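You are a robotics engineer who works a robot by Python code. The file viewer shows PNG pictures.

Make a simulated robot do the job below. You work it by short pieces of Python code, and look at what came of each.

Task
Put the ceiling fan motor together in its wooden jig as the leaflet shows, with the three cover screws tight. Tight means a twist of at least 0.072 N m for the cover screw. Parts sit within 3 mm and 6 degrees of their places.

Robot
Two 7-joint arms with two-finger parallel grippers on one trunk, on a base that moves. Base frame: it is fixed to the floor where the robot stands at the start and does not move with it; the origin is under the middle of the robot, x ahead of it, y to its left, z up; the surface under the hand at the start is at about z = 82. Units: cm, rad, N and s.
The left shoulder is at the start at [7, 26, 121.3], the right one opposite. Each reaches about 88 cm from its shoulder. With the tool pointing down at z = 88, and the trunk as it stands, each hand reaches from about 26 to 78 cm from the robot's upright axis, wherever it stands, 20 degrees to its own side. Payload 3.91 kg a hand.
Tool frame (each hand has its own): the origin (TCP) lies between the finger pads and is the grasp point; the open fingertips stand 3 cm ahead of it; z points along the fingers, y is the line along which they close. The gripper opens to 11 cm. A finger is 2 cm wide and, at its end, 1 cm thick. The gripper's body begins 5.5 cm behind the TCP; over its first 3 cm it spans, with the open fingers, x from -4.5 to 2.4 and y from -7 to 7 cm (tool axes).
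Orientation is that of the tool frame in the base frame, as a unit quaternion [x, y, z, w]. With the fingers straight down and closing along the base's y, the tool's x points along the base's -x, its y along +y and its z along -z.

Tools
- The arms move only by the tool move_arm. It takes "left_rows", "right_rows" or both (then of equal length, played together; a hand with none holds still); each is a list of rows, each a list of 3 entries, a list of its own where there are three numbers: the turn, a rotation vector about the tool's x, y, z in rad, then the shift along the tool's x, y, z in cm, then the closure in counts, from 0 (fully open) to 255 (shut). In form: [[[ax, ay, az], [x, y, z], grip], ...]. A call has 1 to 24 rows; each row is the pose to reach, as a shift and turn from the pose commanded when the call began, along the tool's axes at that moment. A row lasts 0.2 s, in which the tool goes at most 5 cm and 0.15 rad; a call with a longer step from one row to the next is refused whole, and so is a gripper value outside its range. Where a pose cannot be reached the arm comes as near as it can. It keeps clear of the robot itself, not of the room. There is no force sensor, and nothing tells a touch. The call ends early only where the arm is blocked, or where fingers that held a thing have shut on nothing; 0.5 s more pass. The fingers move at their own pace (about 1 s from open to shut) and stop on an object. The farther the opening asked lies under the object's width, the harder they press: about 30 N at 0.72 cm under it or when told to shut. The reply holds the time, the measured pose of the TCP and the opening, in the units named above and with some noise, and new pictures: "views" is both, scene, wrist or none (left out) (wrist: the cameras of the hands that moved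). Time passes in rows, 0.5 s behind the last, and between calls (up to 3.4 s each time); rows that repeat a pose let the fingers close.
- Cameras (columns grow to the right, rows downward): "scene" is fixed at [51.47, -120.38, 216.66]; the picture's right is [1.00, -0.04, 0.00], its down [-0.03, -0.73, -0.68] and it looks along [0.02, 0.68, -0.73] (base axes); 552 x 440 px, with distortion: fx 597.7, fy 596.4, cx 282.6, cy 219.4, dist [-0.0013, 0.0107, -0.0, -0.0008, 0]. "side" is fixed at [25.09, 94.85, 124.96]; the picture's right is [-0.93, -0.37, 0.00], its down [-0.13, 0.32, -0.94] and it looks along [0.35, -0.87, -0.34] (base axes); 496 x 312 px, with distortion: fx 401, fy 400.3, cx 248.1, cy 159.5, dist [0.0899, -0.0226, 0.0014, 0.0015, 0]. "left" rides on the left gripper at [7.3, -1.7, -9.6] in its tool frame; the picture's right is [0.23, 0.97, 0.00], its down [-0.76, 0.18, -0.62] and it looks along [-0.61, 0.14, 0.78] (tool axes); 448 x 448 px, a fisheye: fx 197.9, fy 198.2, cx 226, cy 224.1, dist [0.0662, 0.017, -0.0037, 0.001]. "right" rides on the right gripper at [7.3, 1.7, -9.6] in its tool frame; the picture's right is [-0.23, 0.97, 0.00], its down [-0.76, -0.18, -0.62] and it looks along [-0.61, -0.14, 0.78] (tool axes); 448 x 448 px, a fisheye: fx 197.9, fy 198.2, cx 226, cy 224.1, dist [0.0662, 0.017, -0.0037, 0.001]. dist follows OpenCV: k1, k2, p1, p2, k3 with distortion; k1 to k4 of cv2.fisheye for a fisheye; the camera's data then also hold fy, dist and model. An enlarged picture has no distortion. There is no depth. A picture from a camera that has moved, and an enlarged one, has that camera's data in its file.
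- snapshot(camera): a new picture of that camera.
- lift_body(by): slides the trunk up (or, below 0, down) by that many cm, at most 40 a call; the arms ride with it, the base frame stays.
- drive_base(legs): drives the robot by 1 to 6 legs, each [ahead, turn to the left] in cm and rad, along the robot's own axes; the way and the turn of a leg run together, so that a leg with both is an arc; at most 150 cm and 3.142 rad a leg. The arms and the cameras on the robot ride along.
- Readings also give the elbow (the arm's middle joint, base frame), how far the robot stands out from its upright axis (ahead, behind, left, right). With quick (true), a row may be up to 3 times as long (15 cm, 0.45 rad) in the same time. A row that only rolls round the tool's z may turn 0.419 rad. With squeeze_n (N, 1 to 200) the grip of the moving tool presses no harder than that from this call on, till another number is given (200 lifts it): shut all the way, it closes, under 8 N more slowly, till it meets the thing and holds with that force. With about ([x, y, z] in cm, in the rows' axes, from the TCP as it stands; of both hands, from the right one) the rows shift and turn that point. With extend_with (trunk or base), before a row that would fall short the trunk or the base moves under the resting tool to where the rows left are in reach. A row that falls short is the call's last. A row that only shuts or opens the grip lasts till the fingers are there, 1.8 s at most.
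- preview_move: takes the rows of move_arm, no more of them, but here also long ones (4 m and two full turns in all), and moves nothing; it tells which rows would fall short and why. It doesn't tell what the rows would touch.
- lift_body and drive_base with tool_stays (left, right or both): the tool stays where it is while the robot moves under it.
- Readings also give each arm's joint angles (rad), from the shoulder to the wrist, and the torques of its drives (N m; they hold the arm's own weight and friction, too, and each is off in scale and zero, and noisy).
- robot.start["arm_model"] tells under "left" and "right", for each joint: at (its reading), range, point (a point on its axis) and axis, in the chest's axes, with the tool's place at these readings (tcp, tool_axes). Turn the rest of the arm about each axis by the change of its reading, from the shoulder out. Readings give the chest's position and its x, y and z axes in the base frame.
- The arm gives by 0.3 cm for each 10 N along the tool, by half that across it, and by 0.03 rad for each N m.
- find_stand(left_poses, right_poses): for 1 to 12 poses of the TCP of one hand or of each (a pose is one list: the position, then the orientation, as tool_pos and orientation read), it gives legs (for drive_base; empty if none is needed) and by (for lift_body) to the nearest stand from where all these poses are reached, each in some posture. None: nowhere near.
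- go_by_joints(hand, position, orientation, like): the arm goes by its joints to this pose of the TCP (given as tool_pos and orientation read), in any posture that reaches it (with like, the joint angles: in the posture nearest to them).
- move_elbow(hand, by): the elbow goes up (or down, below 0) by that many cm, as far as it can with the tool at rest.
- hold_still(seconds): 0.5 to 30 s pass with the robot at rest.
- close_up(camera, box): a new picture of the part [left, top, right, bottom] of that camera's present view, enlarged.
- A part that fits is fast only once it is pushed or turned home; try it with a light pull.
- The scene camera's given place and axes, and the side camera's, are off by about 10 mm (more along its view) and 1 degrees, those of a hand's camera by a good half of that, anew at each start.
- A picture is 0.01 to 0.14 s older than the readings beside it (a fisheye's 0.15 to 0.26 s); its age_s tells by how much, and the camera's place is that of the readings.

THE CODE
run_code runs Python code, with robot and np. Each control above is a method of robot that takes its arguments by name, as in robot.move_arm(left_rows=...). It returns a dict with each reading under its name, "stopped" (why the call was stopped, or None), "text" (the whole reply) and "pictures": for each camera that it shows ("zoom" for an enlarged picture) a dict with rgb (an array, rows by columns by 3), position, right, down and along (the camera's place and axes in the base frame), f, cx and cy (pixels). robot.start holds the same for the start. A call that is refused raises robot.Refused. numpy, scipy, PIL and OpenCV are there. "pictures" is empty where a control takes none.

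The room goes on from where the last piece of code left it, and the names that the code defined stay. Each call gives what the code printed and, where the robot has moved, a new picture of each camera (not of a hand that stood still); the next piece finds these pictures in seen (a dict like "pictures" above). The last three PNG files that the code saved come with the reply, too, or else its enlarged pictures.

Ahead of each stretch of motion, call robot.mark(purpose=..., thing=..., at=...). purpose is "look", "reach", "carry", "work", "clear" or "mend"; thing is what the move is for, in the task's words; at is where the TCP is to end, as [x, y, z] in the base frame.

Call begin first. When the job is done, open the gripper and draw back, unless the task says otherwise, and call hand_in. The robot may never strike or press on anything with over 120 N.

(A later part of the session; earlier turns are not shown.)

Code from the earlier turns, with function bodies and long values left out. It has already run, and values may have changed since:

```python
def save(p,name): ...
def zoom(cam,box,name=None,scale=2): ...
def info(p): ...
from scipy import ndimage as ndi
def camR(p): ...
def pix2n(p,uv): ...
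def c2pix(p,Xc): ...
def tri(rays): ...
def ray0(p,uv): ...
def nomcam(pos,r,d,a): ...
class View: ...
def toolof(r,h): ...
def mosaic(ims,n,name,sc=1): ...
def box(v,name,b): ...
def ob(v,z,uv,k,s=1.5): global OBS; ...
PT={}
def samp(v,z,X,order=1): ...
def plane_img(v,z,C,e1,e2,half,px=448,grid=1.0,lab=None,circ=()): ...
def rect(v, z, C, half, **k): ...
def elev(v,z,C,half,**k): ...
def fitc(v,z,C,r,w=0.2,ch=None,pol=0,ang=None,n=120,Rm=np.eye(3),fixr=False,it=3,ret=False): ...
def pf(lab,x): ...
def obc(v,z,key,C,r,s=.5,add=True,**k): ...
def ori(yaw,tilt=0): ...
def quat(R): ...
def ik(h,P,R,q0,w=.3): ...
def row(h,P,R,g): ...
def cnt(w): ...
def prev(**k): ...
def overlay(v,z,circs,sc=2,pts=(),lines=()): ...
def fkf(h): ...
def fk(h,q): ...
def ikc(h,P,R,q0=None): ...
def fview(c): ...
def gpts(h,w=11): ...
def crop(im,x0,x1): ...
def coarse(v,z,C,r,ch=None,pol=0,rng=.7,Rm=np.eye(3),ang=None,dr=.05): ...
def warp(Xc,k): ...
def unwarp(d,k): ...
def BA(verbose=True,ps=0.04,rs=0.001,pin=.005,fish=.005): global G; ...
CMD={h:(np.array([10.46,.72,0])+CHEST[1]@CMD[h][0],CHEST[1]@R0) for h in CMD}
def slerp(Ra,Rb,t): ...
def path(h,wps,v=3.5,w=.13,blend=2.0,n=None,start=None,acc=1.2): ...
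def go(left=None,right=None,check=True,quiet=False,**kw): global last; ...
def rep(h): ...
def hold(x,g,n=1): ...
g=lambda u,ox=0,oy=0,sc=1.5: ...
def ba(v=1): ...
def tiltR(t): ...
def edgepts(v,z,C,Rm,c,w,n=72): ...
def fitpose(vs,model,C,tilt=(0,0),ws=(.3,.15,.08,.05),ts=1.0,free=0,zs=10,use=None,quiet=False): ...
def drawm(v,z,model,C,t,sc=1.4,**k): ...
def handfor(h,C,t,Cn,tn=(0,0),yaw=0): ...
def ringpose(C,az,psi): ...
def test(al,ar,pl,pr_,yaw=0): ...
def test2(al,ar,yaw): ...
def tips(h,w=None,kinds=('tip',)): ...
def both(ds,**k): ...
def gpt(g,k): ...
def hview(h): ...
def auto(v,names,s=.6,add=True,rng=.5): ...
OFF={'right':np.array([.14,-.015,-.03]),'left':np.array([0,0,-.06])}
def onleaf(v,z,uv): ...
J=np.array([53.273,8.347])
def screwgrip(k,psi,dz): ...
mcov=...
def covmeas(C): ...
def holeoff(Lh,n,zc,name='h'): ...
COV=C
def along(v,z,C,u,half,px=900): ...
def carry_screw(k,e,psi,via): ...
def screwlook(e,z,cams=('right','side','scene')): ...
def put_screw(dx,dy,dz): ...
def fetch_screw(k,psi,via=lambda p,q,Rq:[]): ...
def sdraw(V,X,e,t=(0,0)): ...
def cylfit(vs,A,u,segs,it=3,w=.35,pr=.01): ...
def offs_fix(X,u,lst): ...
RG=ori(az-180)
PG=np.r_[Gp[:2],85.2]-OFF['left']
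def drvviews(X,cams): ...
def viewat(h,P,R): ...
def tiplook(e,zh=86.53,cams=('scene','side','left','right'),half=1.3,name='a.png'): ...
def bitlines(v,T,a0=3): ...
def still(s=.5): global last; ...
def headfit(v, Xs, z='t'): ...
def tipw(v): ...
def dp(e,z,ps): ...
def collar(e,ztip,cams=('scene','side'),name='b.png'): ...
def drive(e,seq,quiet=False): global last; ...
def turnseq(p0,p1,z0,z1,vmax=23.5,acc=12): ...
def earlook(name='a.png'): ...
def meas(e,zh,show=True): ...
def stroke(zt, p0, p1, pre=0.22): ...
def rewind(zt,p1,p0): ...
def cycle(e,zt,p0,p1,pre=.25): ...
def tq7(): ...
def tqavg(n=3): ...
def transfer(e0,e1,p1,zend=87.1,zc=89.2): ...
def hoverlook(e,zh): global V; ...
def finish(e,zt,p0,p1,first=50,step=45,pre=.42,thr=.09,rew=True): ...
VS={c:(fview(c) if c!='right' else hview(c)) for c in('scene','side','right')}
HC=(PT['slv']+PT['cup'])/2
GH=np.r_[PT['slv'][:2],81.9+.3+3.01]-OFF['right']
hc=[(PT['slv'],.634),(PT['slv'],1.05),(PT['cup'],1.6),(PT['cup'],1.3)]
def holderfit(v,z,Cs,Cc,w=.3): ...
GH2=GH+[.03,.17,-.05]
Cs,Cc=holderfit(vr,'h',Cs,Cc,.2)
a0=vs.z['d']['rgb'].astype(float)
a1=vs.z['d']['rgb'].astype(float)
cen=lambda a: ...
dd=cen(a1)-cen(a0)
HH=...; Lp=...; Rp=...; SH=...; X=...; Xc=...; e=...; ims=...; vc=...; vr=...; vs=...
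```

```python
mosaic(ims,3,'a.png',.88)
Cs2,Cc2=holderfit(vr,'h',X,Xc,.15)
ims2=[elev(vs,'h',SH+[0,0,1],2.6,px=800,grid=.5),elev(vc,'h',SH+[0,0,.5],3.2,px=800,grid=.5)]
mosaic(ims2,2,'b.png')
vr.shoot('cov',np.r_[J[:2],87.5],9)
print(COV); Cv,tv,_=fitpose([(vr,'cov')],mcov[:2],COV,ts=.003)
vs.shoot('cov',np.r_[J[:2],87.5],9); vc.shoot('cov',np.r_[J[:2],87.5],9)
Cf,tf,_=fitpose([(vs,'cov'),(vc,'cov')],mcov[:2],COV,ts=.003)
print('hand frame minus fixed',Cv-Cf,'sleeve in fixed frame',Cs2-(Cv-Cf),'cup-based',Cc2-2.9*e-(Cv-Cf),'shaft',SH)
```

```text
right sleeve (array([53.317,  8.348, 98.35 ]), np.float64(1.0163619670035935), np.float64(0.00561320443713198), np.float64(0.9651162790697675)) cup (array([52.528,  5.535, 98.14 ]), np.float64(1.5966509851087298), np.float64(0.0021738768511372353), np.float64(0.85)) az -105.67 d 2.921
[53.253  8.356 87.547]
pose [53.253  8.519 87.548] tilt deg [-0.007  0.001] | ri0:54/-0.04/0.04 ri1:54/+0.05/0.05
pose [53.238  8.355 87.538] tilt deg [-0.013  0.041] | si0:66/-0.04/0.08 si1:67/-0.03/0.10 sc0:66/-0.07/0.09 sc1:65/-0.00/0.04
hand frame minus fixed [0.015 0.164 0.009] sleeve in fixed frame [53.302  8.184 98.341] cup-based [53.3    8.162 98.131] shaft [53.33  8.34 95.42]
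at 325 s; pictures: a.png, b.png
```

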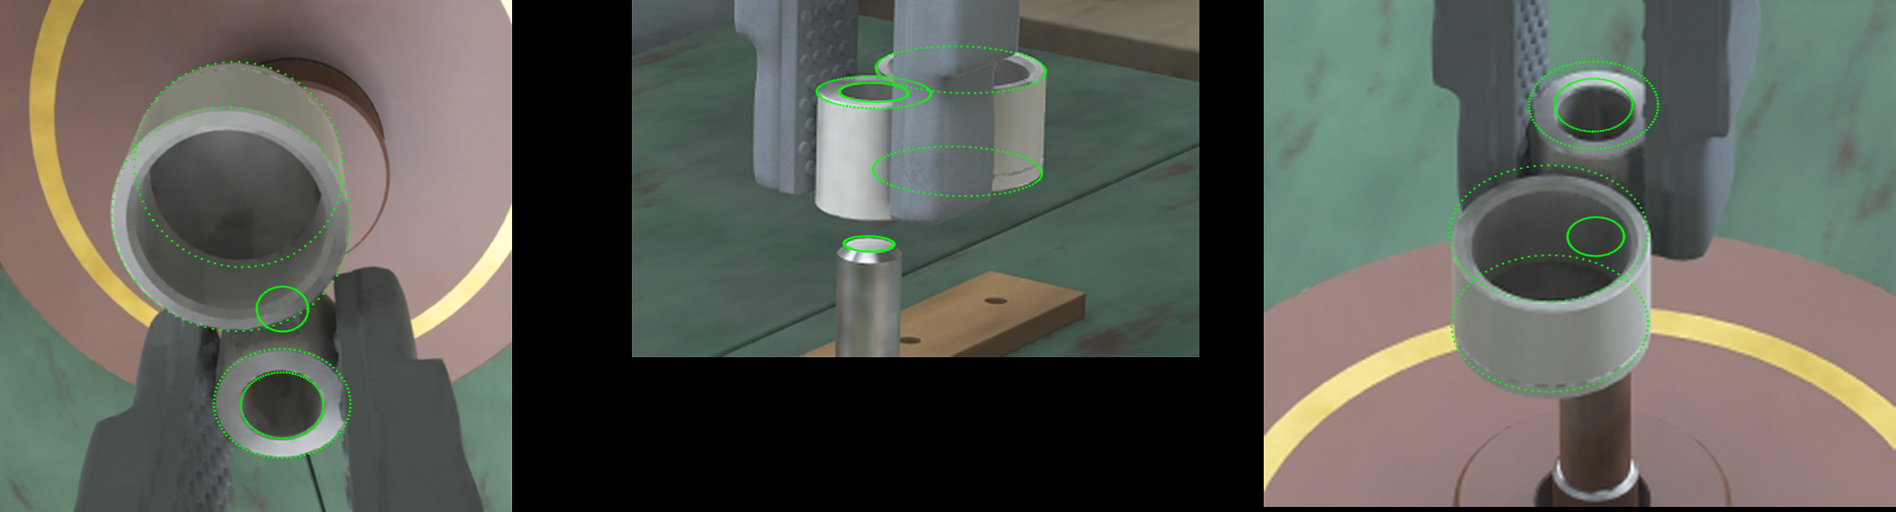

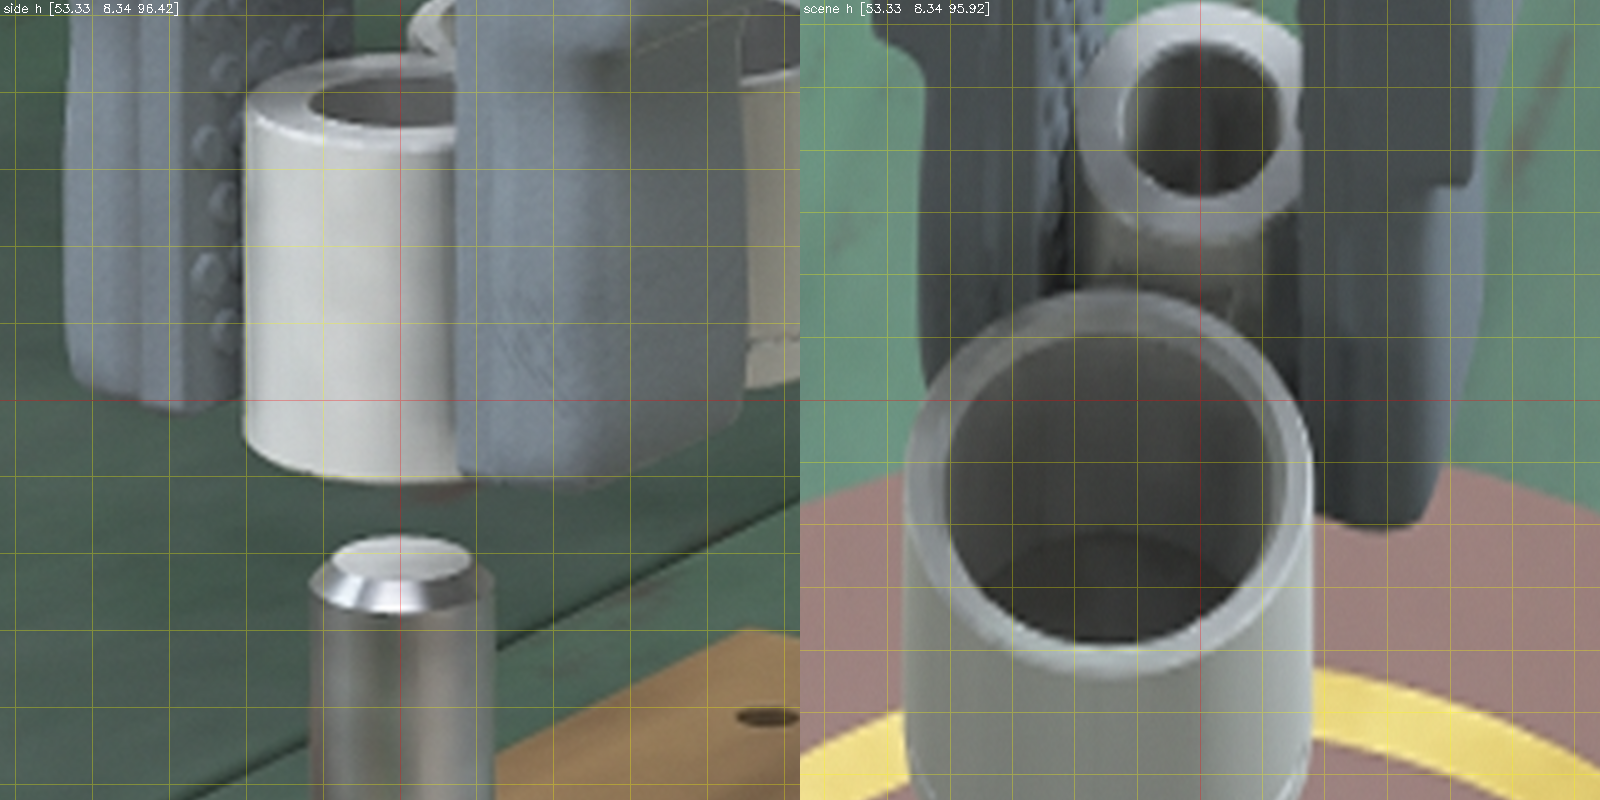

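```python
H1=HH+[-.01,.17,0]; RHo=CMD['right'][1]
go(right=[(H1-[0,0,d],RHo,255) for d in(.15,.45,.8,1.15,1.35)])
vs=fview('side'); vc=fview('scene')
for v in(vs,vc): v.shoot('h',SH+[0,-1,0],3.2,hz=2.6)
mosaic([elev(vs,'h',SH,2.6,px=800,grid=.5),elev(vc,'h',SH-[0,0,.5],3.2,px=800,grid=.5)],2,'b.png')
```

```text
t=326.8 right cmd [53.16  8.53 98.1 ] read-cmd [ 0.18 -0.12  0.02] [2. 1. 1.] open 1.98 
   q [1.899, -0.042, -1.888, 1.822, -1.168, 0.237, 2.292] tq [19.43, 2.21, 7.13, -1.17, -0.02, 0.03, 0.24] chest 121.43
at 327 s; pictures: scene, right, side, b.png
```

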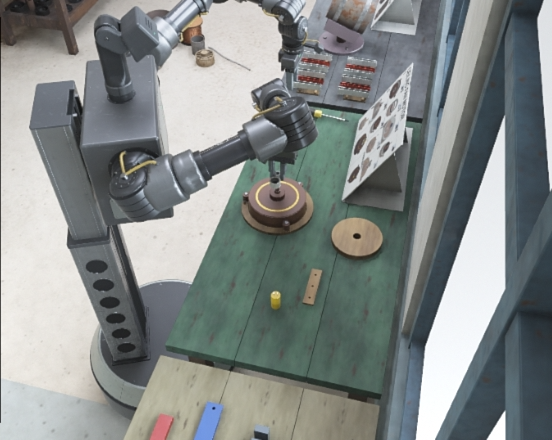

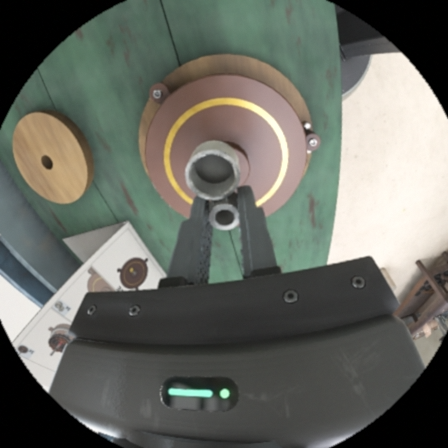

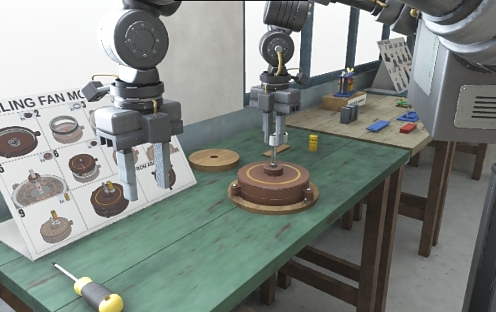

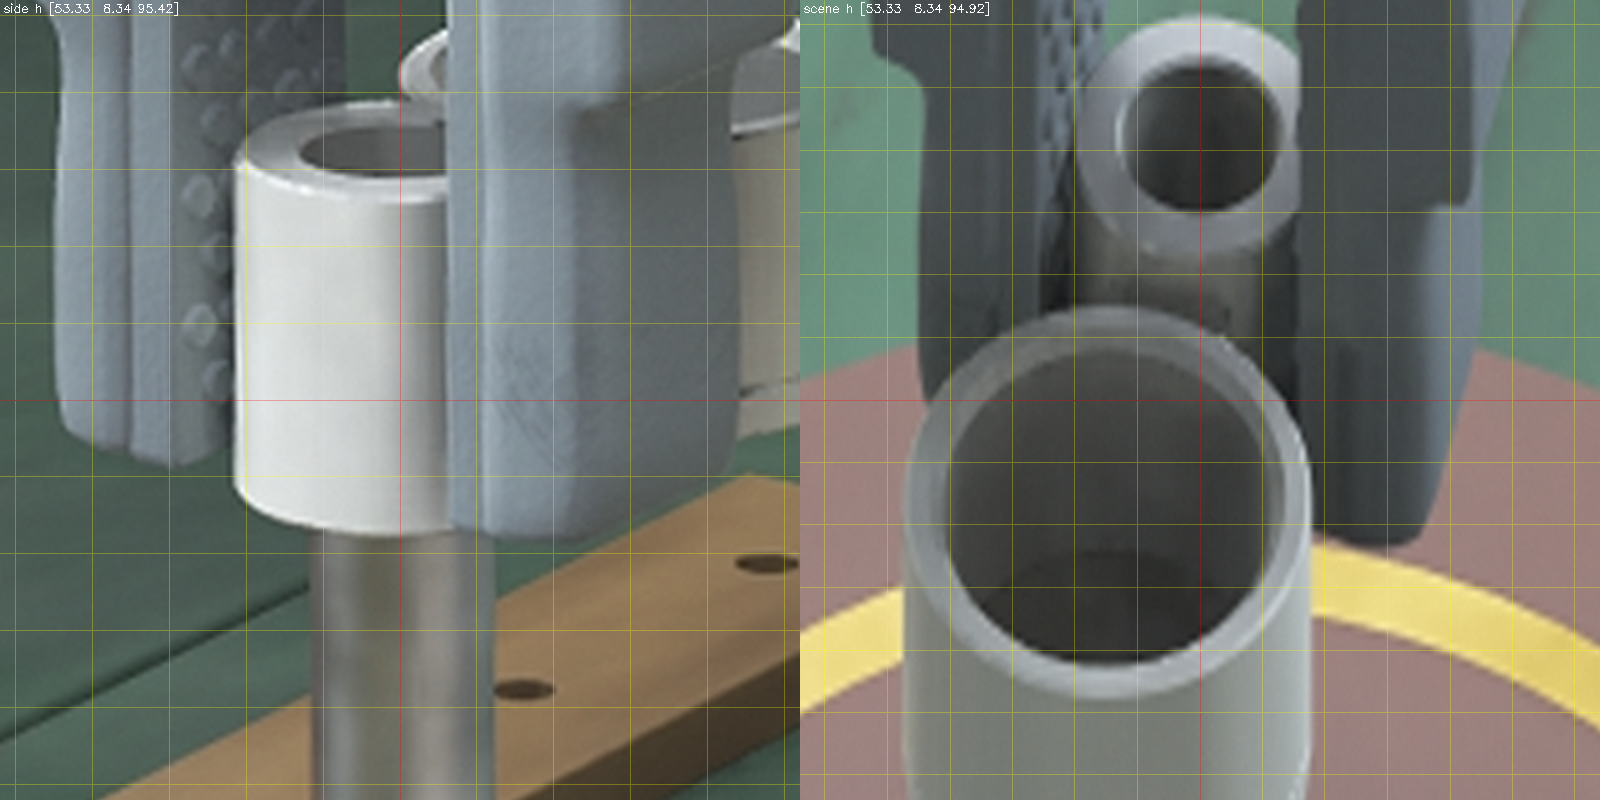

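```python
H2=np.r_[H1[:2]+[-.05,-.02],92.88]
robot.mark(purpose='work',thing='capacitor holder',at=H2.tolist())
Rp=path('right',[(H2,None,None)],v=1.0,acc=.3)
go(right=Rp+Rp[-1:])
def holderlook():
    global vs,vc,vr
    vs=fview('side'); vc=fview('scene'); vr=hview('right'); X=np.array([53.3,8.35,91.])
    for v in(vs,vc,vr): v.shoot('h',X+[0,-1,0],3.2,hz=2.6)
    mosaic([elev(vs,'h',X,2.6,px=700,grid=.5),elev(vc,'h',X-[0,0,1],3.6,px=700,grid=.5),overlay(vr,'h',[],1.2)],3,'b.png')
holderlook()
```

```text
t=328.8 right cmd [53.11  8.51 92.88] read-cmd [ 0.27 -0.15  0.27] [0. 0. 1.] open 1.98 
   q [1.799, -0.061, -1.944, 1.792, -1.143, 0.14, 2.274] tq [16.74, -0.08, 5.57, 0.54, 0.31, 0.15, 0.26] chest 121.5
at 329 s; pictures: scene, right, side
```

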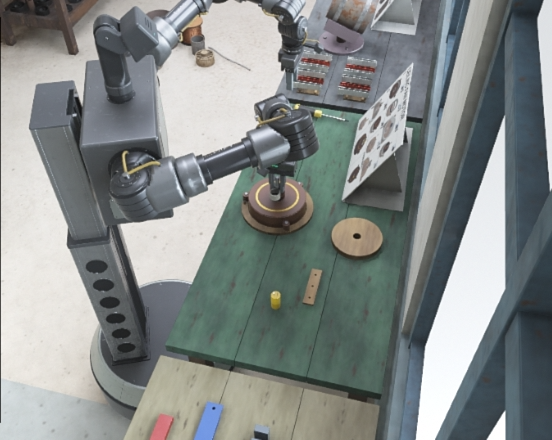

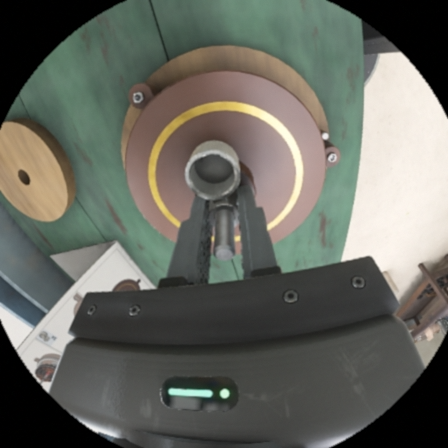

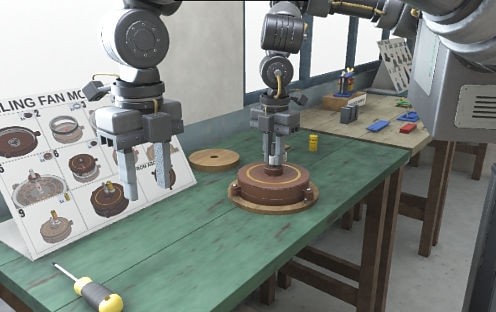

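```python
def holderlook():
    global vs,vc,vr
    vs=fview('side'); vc=fview('scene'); vr=hview('right'); X=np.array([53.3,8.35,91.])
    for v in(vs,vc,vr): v.shoot('h',X+[0,-1,0],3.2,hz=2.6)
    mosaic([elev(vs,'h',X,2.6,px=624,grid=.5),elev(vc,'h',X-[0,0,1],3.9,px=624,grid=.5),overlay(vr,'h',[],1.2)],3,'b.png')
holderlook()
```

```text
at 329 s; pictures: b.png
```

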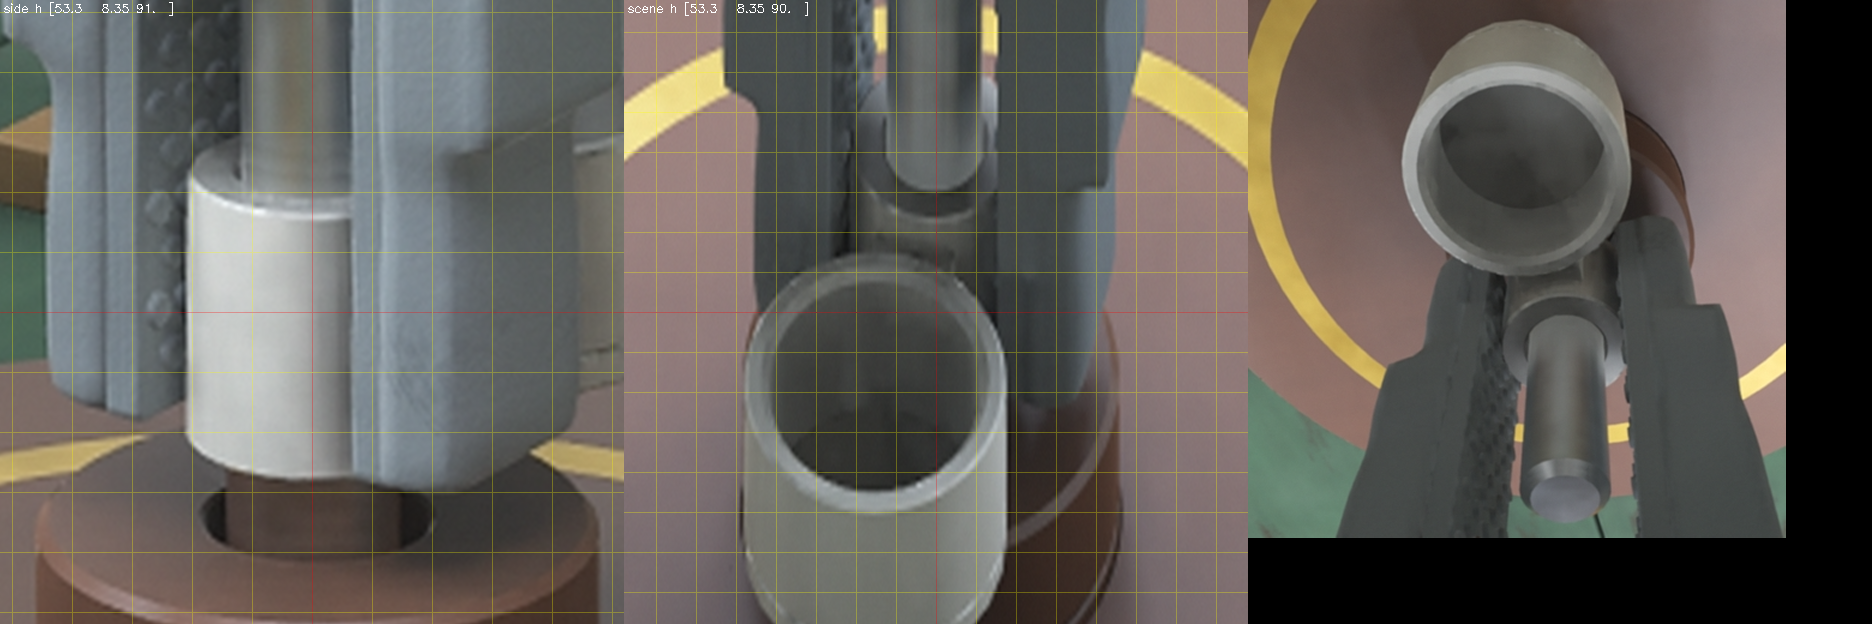

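```python
x=(np.r_[H2[:2],93.42],RHo,255)
go(right=[(np.r_[H2[:2],93.2],RHo,255),x,x])
holderlook()
```

```text
t=329.6 right cmd [53.11  8.51 93.42] read-cmd [ 0.3  -0.07  0.02] [2. 1. 1.] open 1.98 
   q [1.803, -0.059, -1.941, 1.794, -1.145, 0.145, 2.274] tq [20.37, 2.07, 7.05, -0.57, -0.08, 0.07, 0.22] chest 121.51
at 330 s; pictures: scene, side, b.png
```

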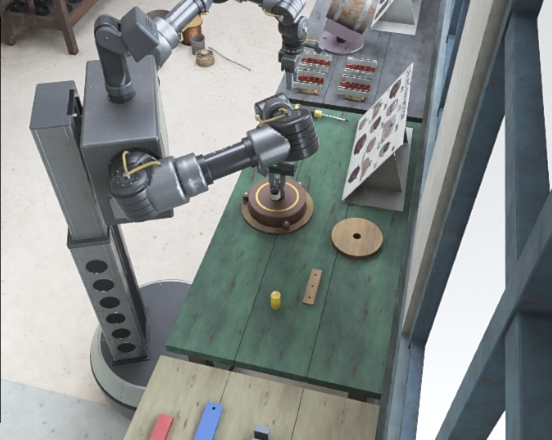

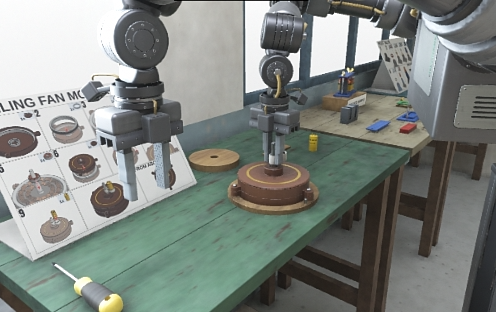

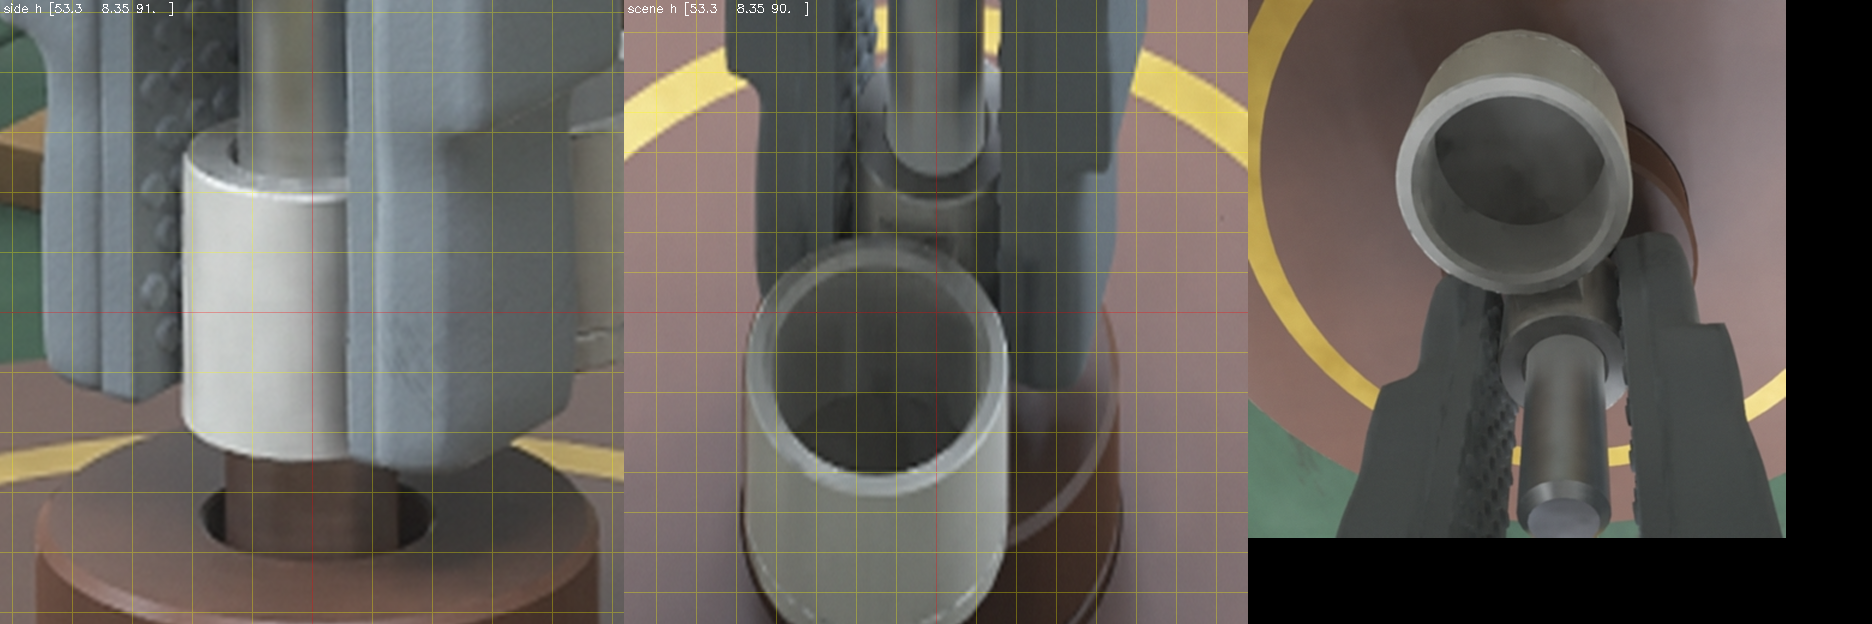

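```python
Z=lambda z:(np.r_[H2[:2]+[-.02,-.01],z],RHo,255)
go(right=[Z(93.1),Z(92.75),Z(92.48),Z(92.48),Z(92.48)])
X=np.array([53.3,8.35,91.]); vs=fview('side'); vs.shoot('h',X+[0,-1,0],3.2,hz=2.6); i1=elev(vs,'h',X,2.6,px=780,grid=.5)
go(right=[Z(92.9),Z(93.25),Z(93.39),Z(93.39)])
vs.shoot('h',X+[0,-1,0],3.2,hz=2.6); i2=elev(vs,'h',X,2.6,px=780,grid=.5)
mosaic([i1,i2],2,'a.png')
```

```text
t=330.6 right cmd [53.09  8.5  92.48] read-cmd [ 0.41 -0.15  0.71] [ 4. -5.  3.] open 1.98 
   q [1.798, -0.059, -1.941, 1.796, -1.145, 0.133, 2.276] tq [13.43, 0.22, 3.45, 1.04, 0.21, 0.43, 0.28] chest 121.57
t=332.2 right cmd [53.09  8.5  93.39] read-cmd [ 0.26 -0.2  -0.07] [3. 2. 2.] open 1.98 
   q [1.801, -0.058, -1.937, 1.798, -1.15, 0.141, 2.276] tq [19.25, 0.67, 7.49, -0.05, 0.0, 0.17, 0.26] chest 121.47
at 332 s; pictures: scene, side, a.png
```

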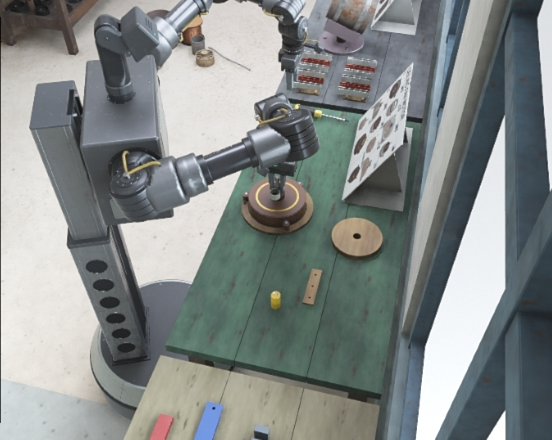

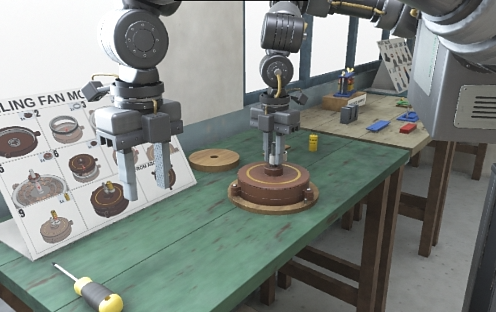

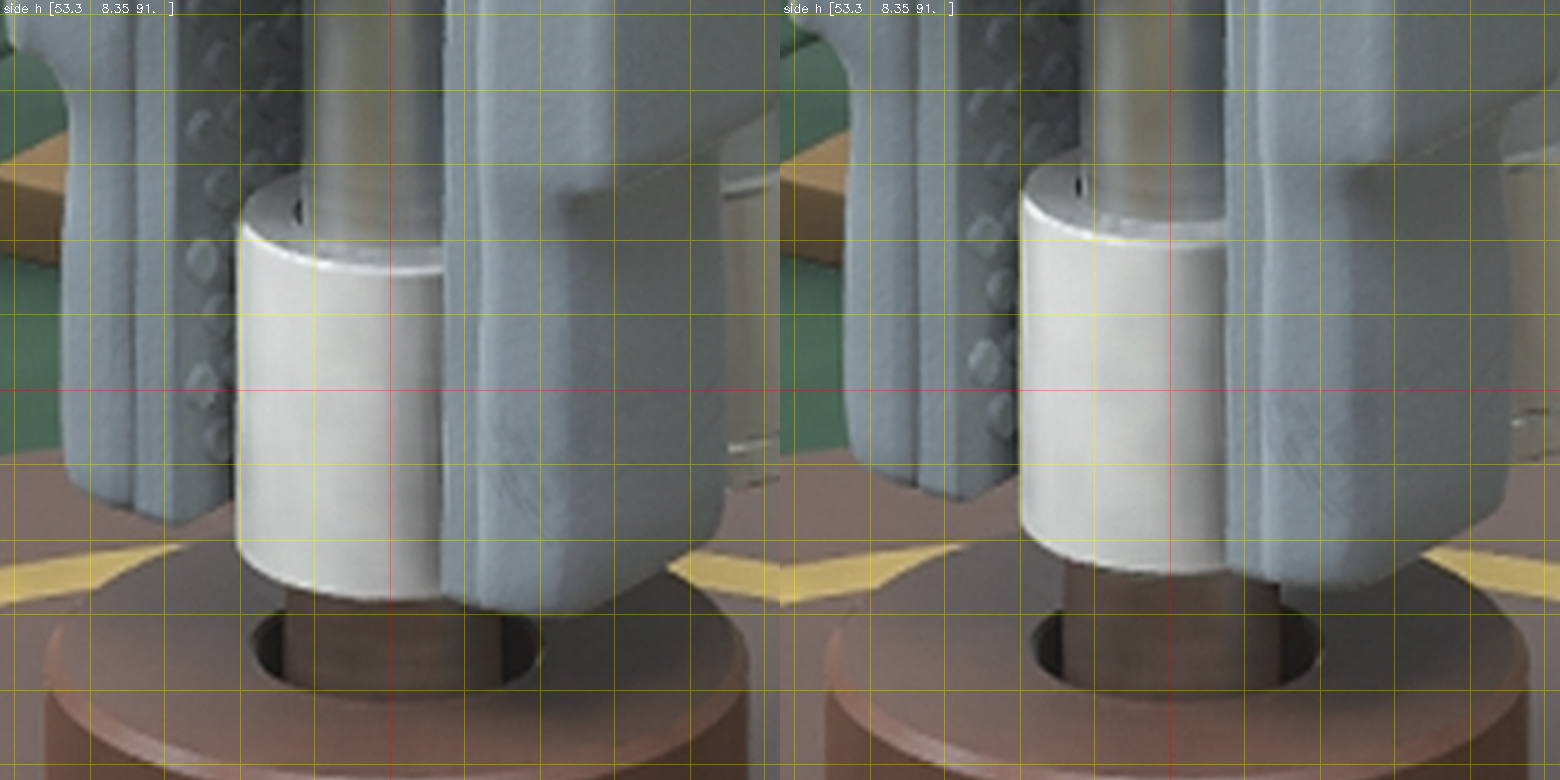

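```python
robot.mark(purpose='clear',thing='capacitor holder',at=[H2[0],H2[1],100.])
go(right=[Z(93.18),Z(93.18)]+hold(Z(93.18),cnt(4.2),1))
GC=np.r_[PT['cap'][:2]-[.16,-.12],87.25]
robot.mark(purpose='reach',thing='capacitor',at=GC.tolist())
Rp=path('right',[(Z(97)[0],None,None),(Z(100.5)[0]+[-.3,-1,0],ori(78),None),(GC+[0,3,9],ori(168),None),(GC+[0,0,3.2],ori(177.8),None)],v=3.2,w=.145,blend=1.8)
print(len(Rp)); go(right=Rp); still()
vr=hview('right'); vr.shoot('c',PT['cap']-[0,0,1],1.8,hz=2.5)
a=fitc(vr,'c',PT['cap'],1.17,w=.25,it=1); print(a)
vs=fview('side'); vc=fview('scene'); Xs=np.array([53.3,8.35,92.2]); Xc=Xs+2.9*e-[0,0,.21]
for v in(vs,vc): v.shoot('h',Xs+[-.4,-1.5,-.6],3.2,hz=2.)
a_,b_=holderfit(vc,'h',Xs,Xc,.12)
cc=[(Xs,1.05),(Xc,1.6),(Xc-[0,0,2],1.6)]
mosaic([overlay(vr,'c',[(PT['cap'],1.17),(PT['cap']-[0,0,5.03],1.25)],1.3),overlay(vs,'h',cc,1.25),overlay(vc,'h',cc,1.12)],3,'a.png')
```

```text
t=333.4 right cmd [53.09  8.5  93.18] read-cmd [ 0.24 -0.17 -0.06] [3. 2. 2.] open 4.18 
   q [1.796, -0.059, -1.939, 1.796, -1.148, 0.136, 2.276] tq [19.57, 2.04, 7.21, -0.33, 0.0, -0.07, 0.23] chest 121.47
18
t=337.5 right cmd [ 51.85 -27.91  90.45] read-cmd [ 0.23 -0.1   0.07] [0. 2. 4.] open 4.18 
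   q [1.862, 0.944, -2.206, 2.34, -1.164, -0.141, -0.073] tq [15.21, -2.76, 5.74, 1.39, -0.13, -0.02, 0.29] chest 121.48
(array([ 52.188, -27.889,  86.933]), np.float64(1.2024584956376496), np.float64(0.019044110649393264), np.float64(0.9583333333333334))
scene sleeve (array([53.28,  8.25, 92.2 ]), np.float64(1.0570555228412881), np.float64(0.0034784784780086397), np.float64(0.7325581395348837)) cup (array([52.509,  5.416, 91.99 ]), np.float64(1.6103455854098097), np.float64(0.005877277993759034), np.float64(1.0)) az -105.22 d 2.937
at 338 s; pictures: scene, right, side, a.png
```

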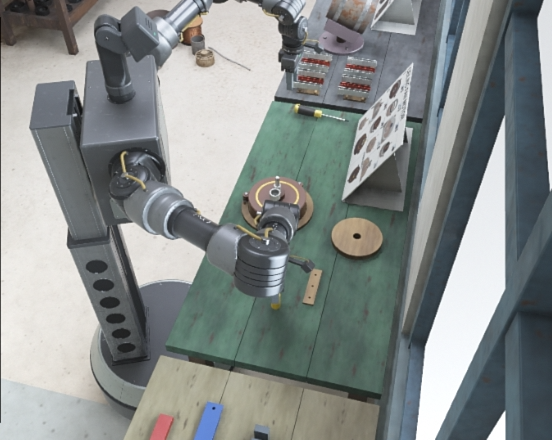

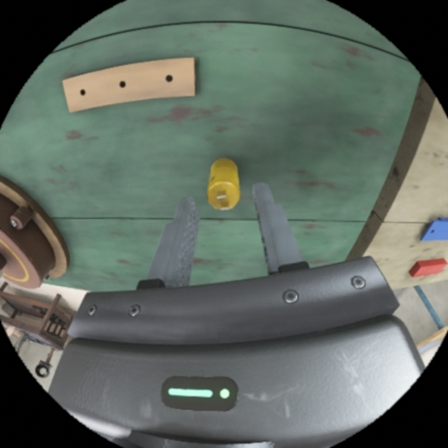

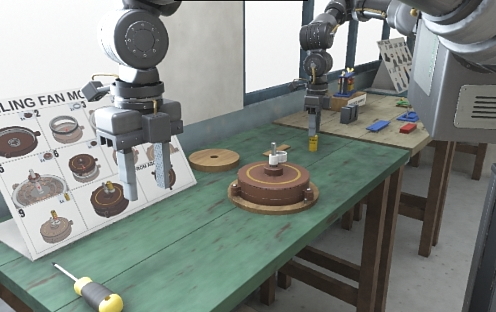

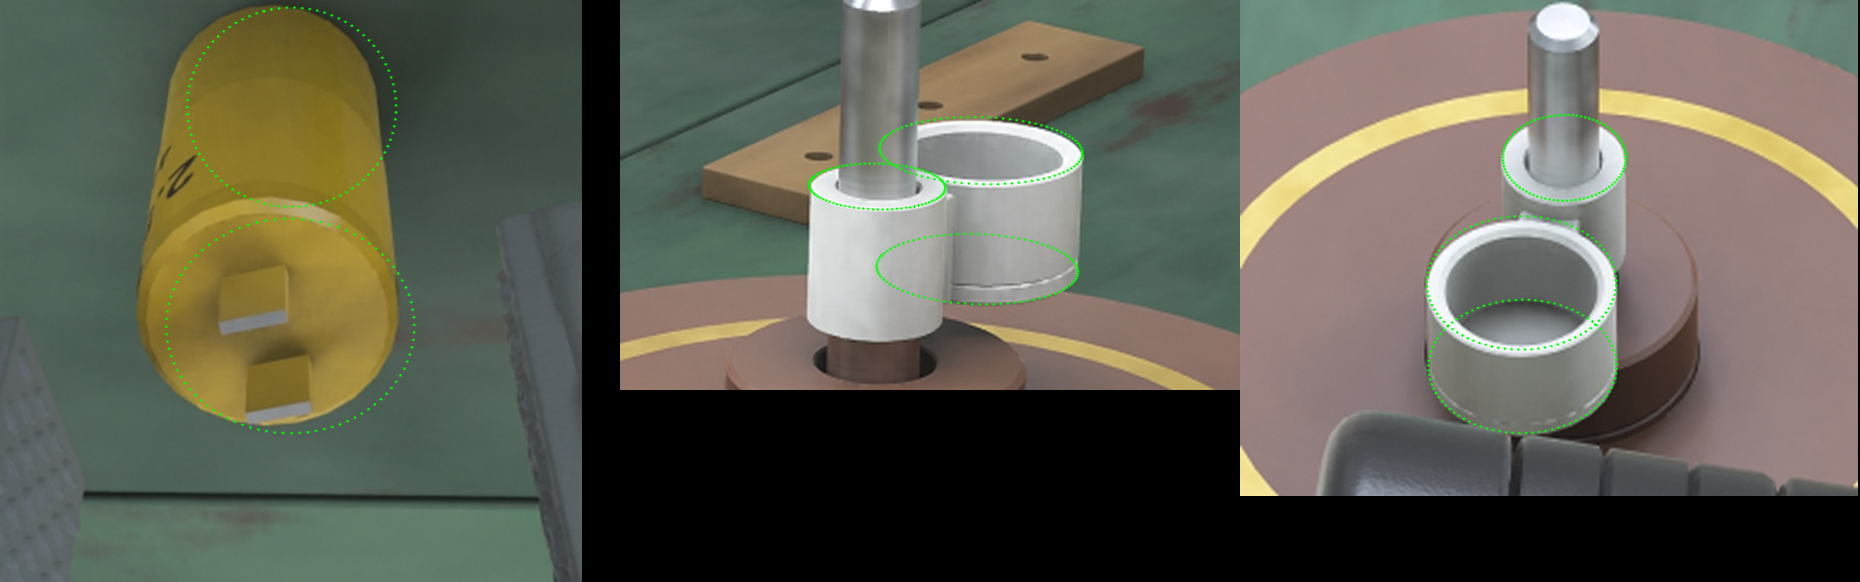

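```python
mh=[(0,1.585,'all',dict(pol=-1)),(-2.0,1.6,'near',dict(pol=-1))]
CUP,tc,_=fitpose([(vs,'h'),(vc,'h')],mh,np.array([52.51,5.48,91.92]),ws=(.12,.08,.05),ts=.05)
GC2=GC+[.13,.085,-.03]
Rp=path('right',[(GC2+[0,0,1.5],None,None),(GC2,None,None)],v=1.2,acc=.6)
go(right=Rp+Rp[-1:]+hold(Rp[-1],255,1),squeeze_n=20); still()
vr=hview('right'); vr.shoot('c',PT['cap']-[0,0,1],1.8,hz=2.5)
X=np.r_[(CMD['right'][0]+OFF['right'])[:2],86.93]
vs.shoot('c',PT['cap']-[0,0,2],2.5,hz=3.3)
mosaic([overlay(vr,'c',[(X,1.17),(X-[0,0,5.03],1.25)],1.6),overlay(vs,'c',[(PT['cap'],1.17),(PT['cap']-[0,0,5.03],1.25)],2)],2,'a.png',.9)
```

```text
pose [52.509  5.472 91.944] tilt deg [ 1.732 -0.472] | si0:63/-0.03/0.14 si1:19/+0.22/0.22 sc0:72/-0.06/0.08 sc1:30/+0.25/0.27
t=340.5 right cmd [ 51.98  -27.825  87.22 ] read-cmd [ 0.21  -0.005 -0.02 ] [0. 2. 2.] open 2.42 
   q [1.726, 0.942, -2.155, 2.283, -1.157, -0.218, -0.117] tq [14.51, -2.79, 5.97, 1.42, -0.03, 0.08, 0.23] chest 121.48
at 341 s; pictures: scene, right, side, a.png
```

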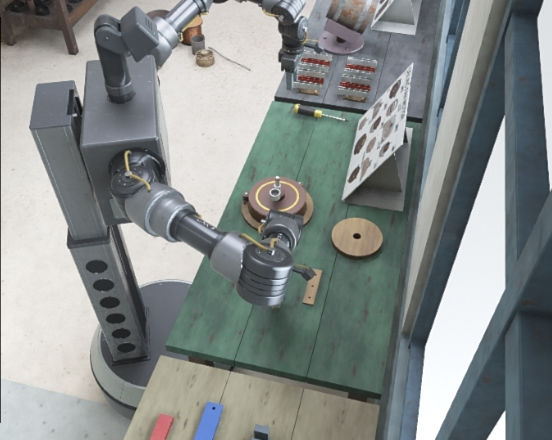

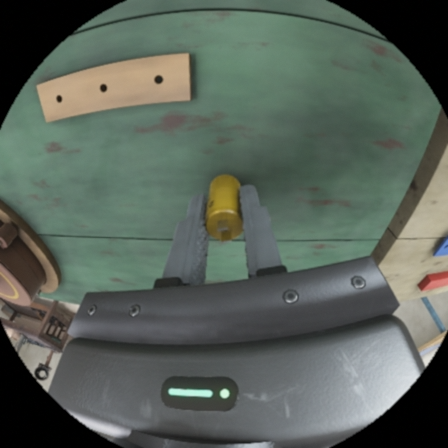

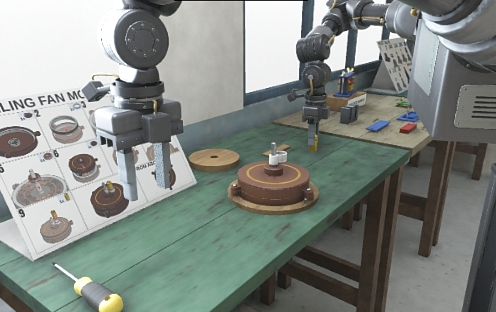

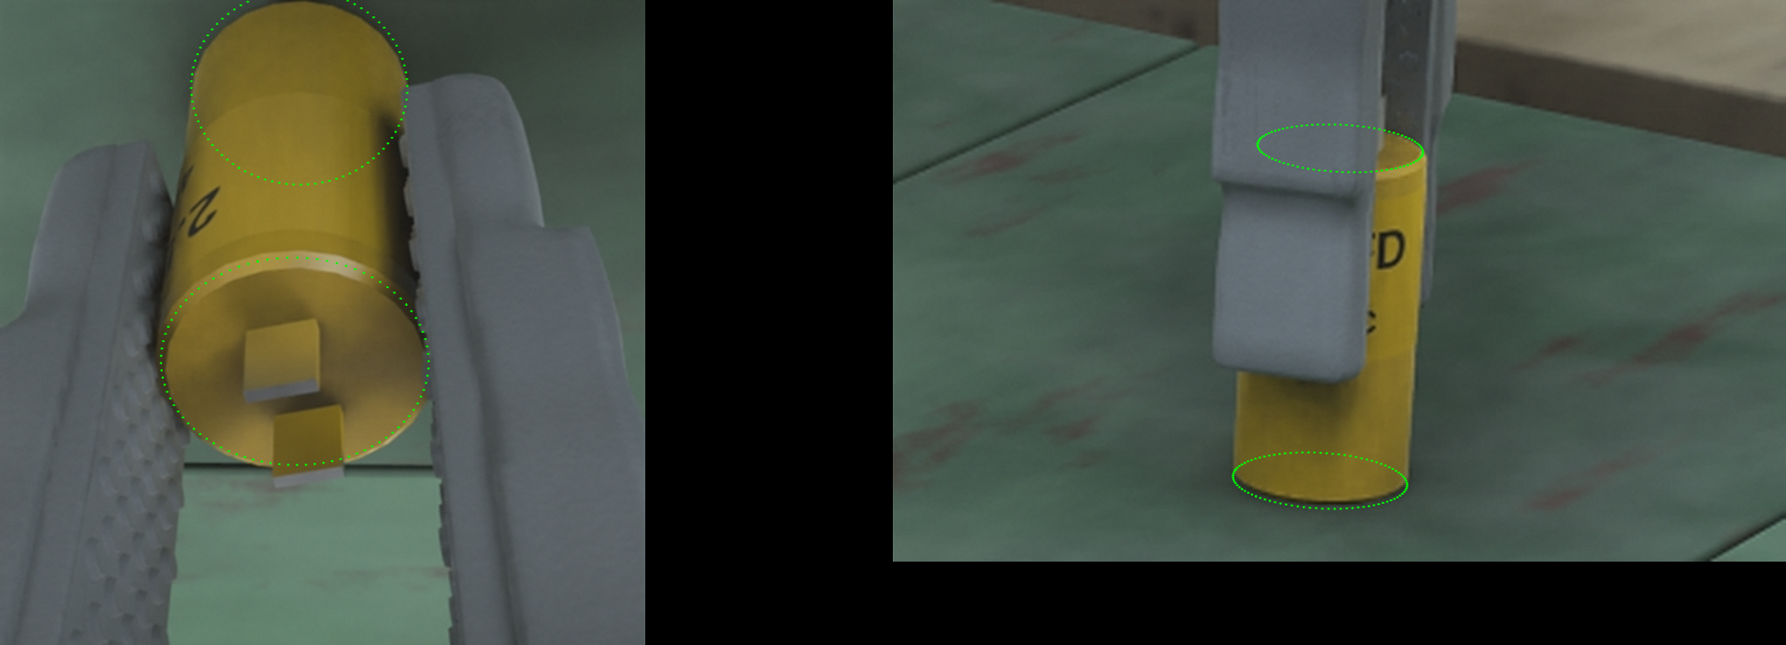

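```python
axc=tiltR(tc)[:,2]; RC=tiltR(tc)@ori(74.8); print(axc)
HCp=CUP+axc*(.65+5.32)-[.16,-.16,0]
robot.mark(purpose='carry',thing='capacitor into the holder',at=(HCp-axc*2.4).tolist())
Rp=path('right',[(GC2+[0,0,3],ori(176),None),(HCp+[0,-9,2.2],ori(95),None),(HCp+axc*1.8,RC,None),(HCp,RC,None)],v=3.2,w=.145,blend=1.8)
print(len(Rp)); go(right=Rp); still()
def caplook(h):
    global vr,vs,vc
    vr=hview('right'); vs=fview('side'); vc=fview('scene'); B=CUP+axc*h; Rm=tiltR(tc); ims=[]
    for v,sc in((vr,1.3),(vs,1.3),(vc,1.15)):
        v.shoot('h',CUP+[0,0,.3],2.,hz=2.5); ims.append(overlay(v,'h',[(CUP,1.585,Rm),(B+axc*.08,1.25,Rm),(B+axc*5.0,1.15,Rm)],sc))
    mosaic(ims,3,'a.png')
caplook(.65)
Ch,_,_=fitpose([(vr,'h')],[(0,1.585,'near',dict(pol=-1)),(-2.0,1.6,'near',dict(pol=-1))],CUP+[0,.15,0],tilt=tc,ws=(.2,.1,.05),ts=.001,zs=.01)
p,R=vr.tool; Bh=p+R[:,2]*(5.29+.65); print('cap axis at rim level minus cup',Bh-Ch)
```

```text
[-0.008 -0.03   1.   ]
17
t=344.9 right cmd [52.3    5.452 97.911] read-cmd [ 0.14  -0.142 -0.041] [ 1. -3. -0.] open 2.42 
   q [1.866, 0.052, -1.845, 1.967, -1.199, 0.148, 2.323] tq [19.64, 1.55, 7.17, -0.78, 0.03, 0.03, 0.21] chest 121.48
pose [52.628  5.626 91.944] tilt deg [ 1.735 -0.475] | ri0:16/-0.04/0.04 ri1:27/+0.04/0.06
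cap axis at rim level minus cup [-0.104 -0.006  0.001]
at 345 s; pictures: scene, right, side, a.png
```

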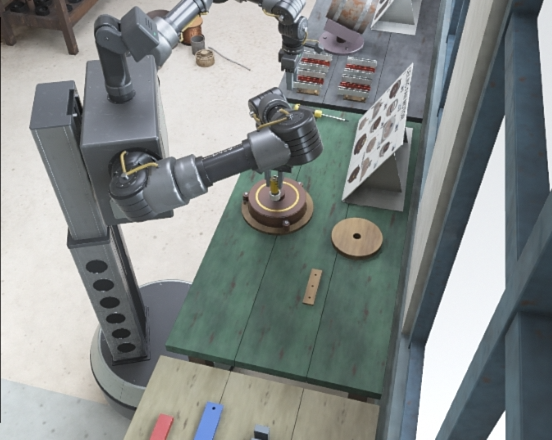

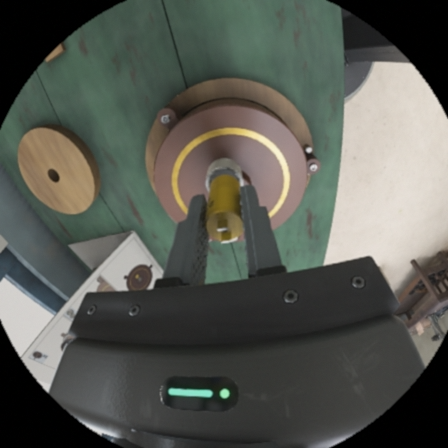

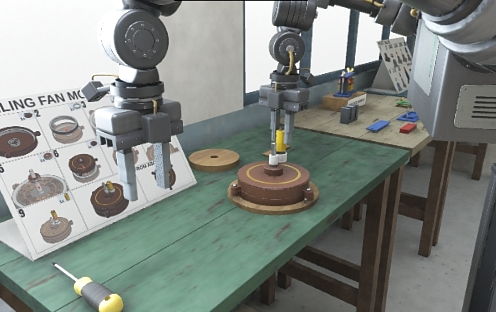

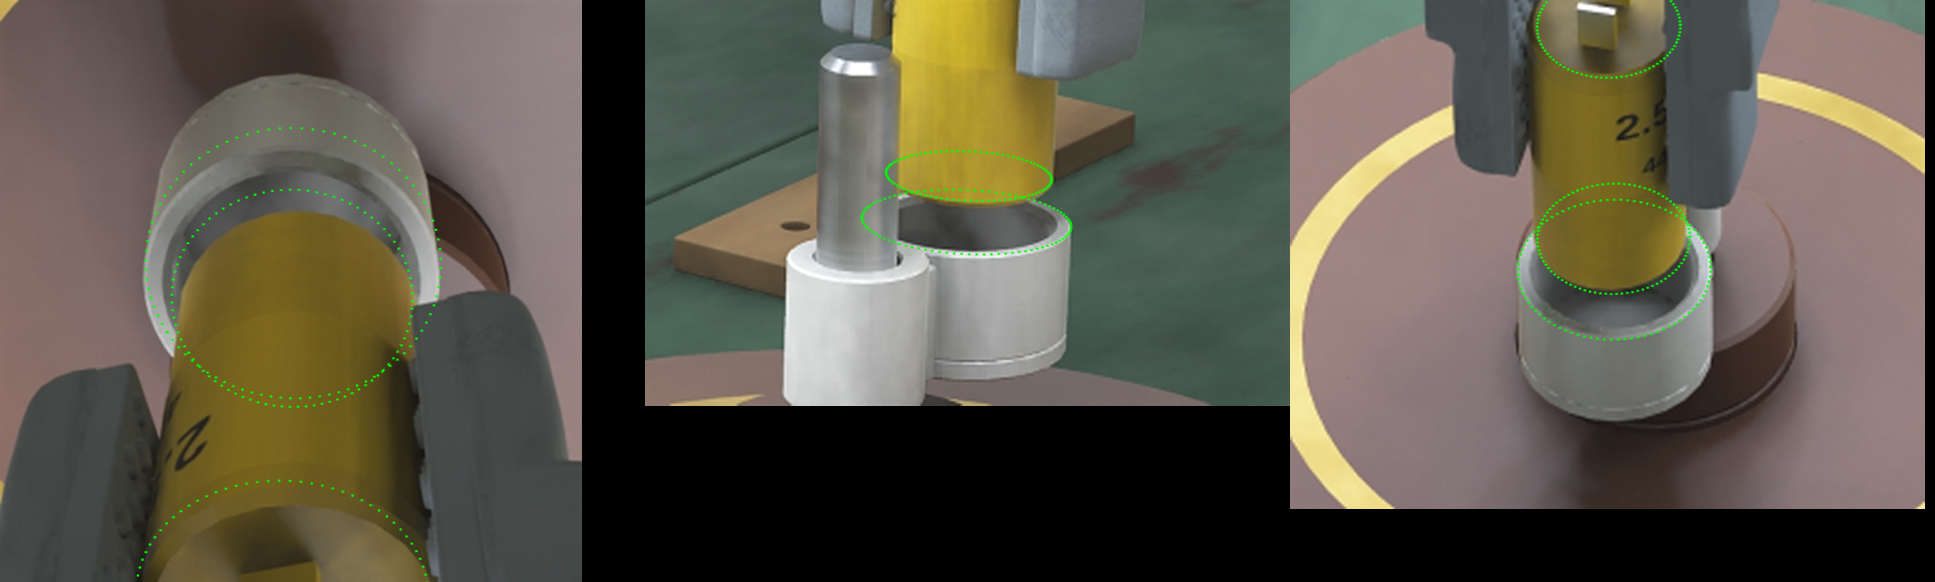

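```python
C1=HCp+[.06,0,0]; ZC=lambda d,g=255:(C1-axc*d,RC,g)
go(right=[ZC(d) for d in(.15,.45,.8,1.2,1.65,2.05,2.35,2.55,2.62,2.62)])
caplook(-1.75)
```

```text
t=347.5 right cmd [52.382  5.531 95.292] read-cmd [ 0.088 -0.191  0.138] [ 2. -5. -0.] open 2.39 
   q [1.817, 0.044, -1.873, 1.948, -1.189, 0.098, 2.307] tq [17.94, 0.77, 6.46, -0.44, 0.27, -0.03, 0.21] chest 121.42
at 348 s; pictures: scene, right, side, a.png
```

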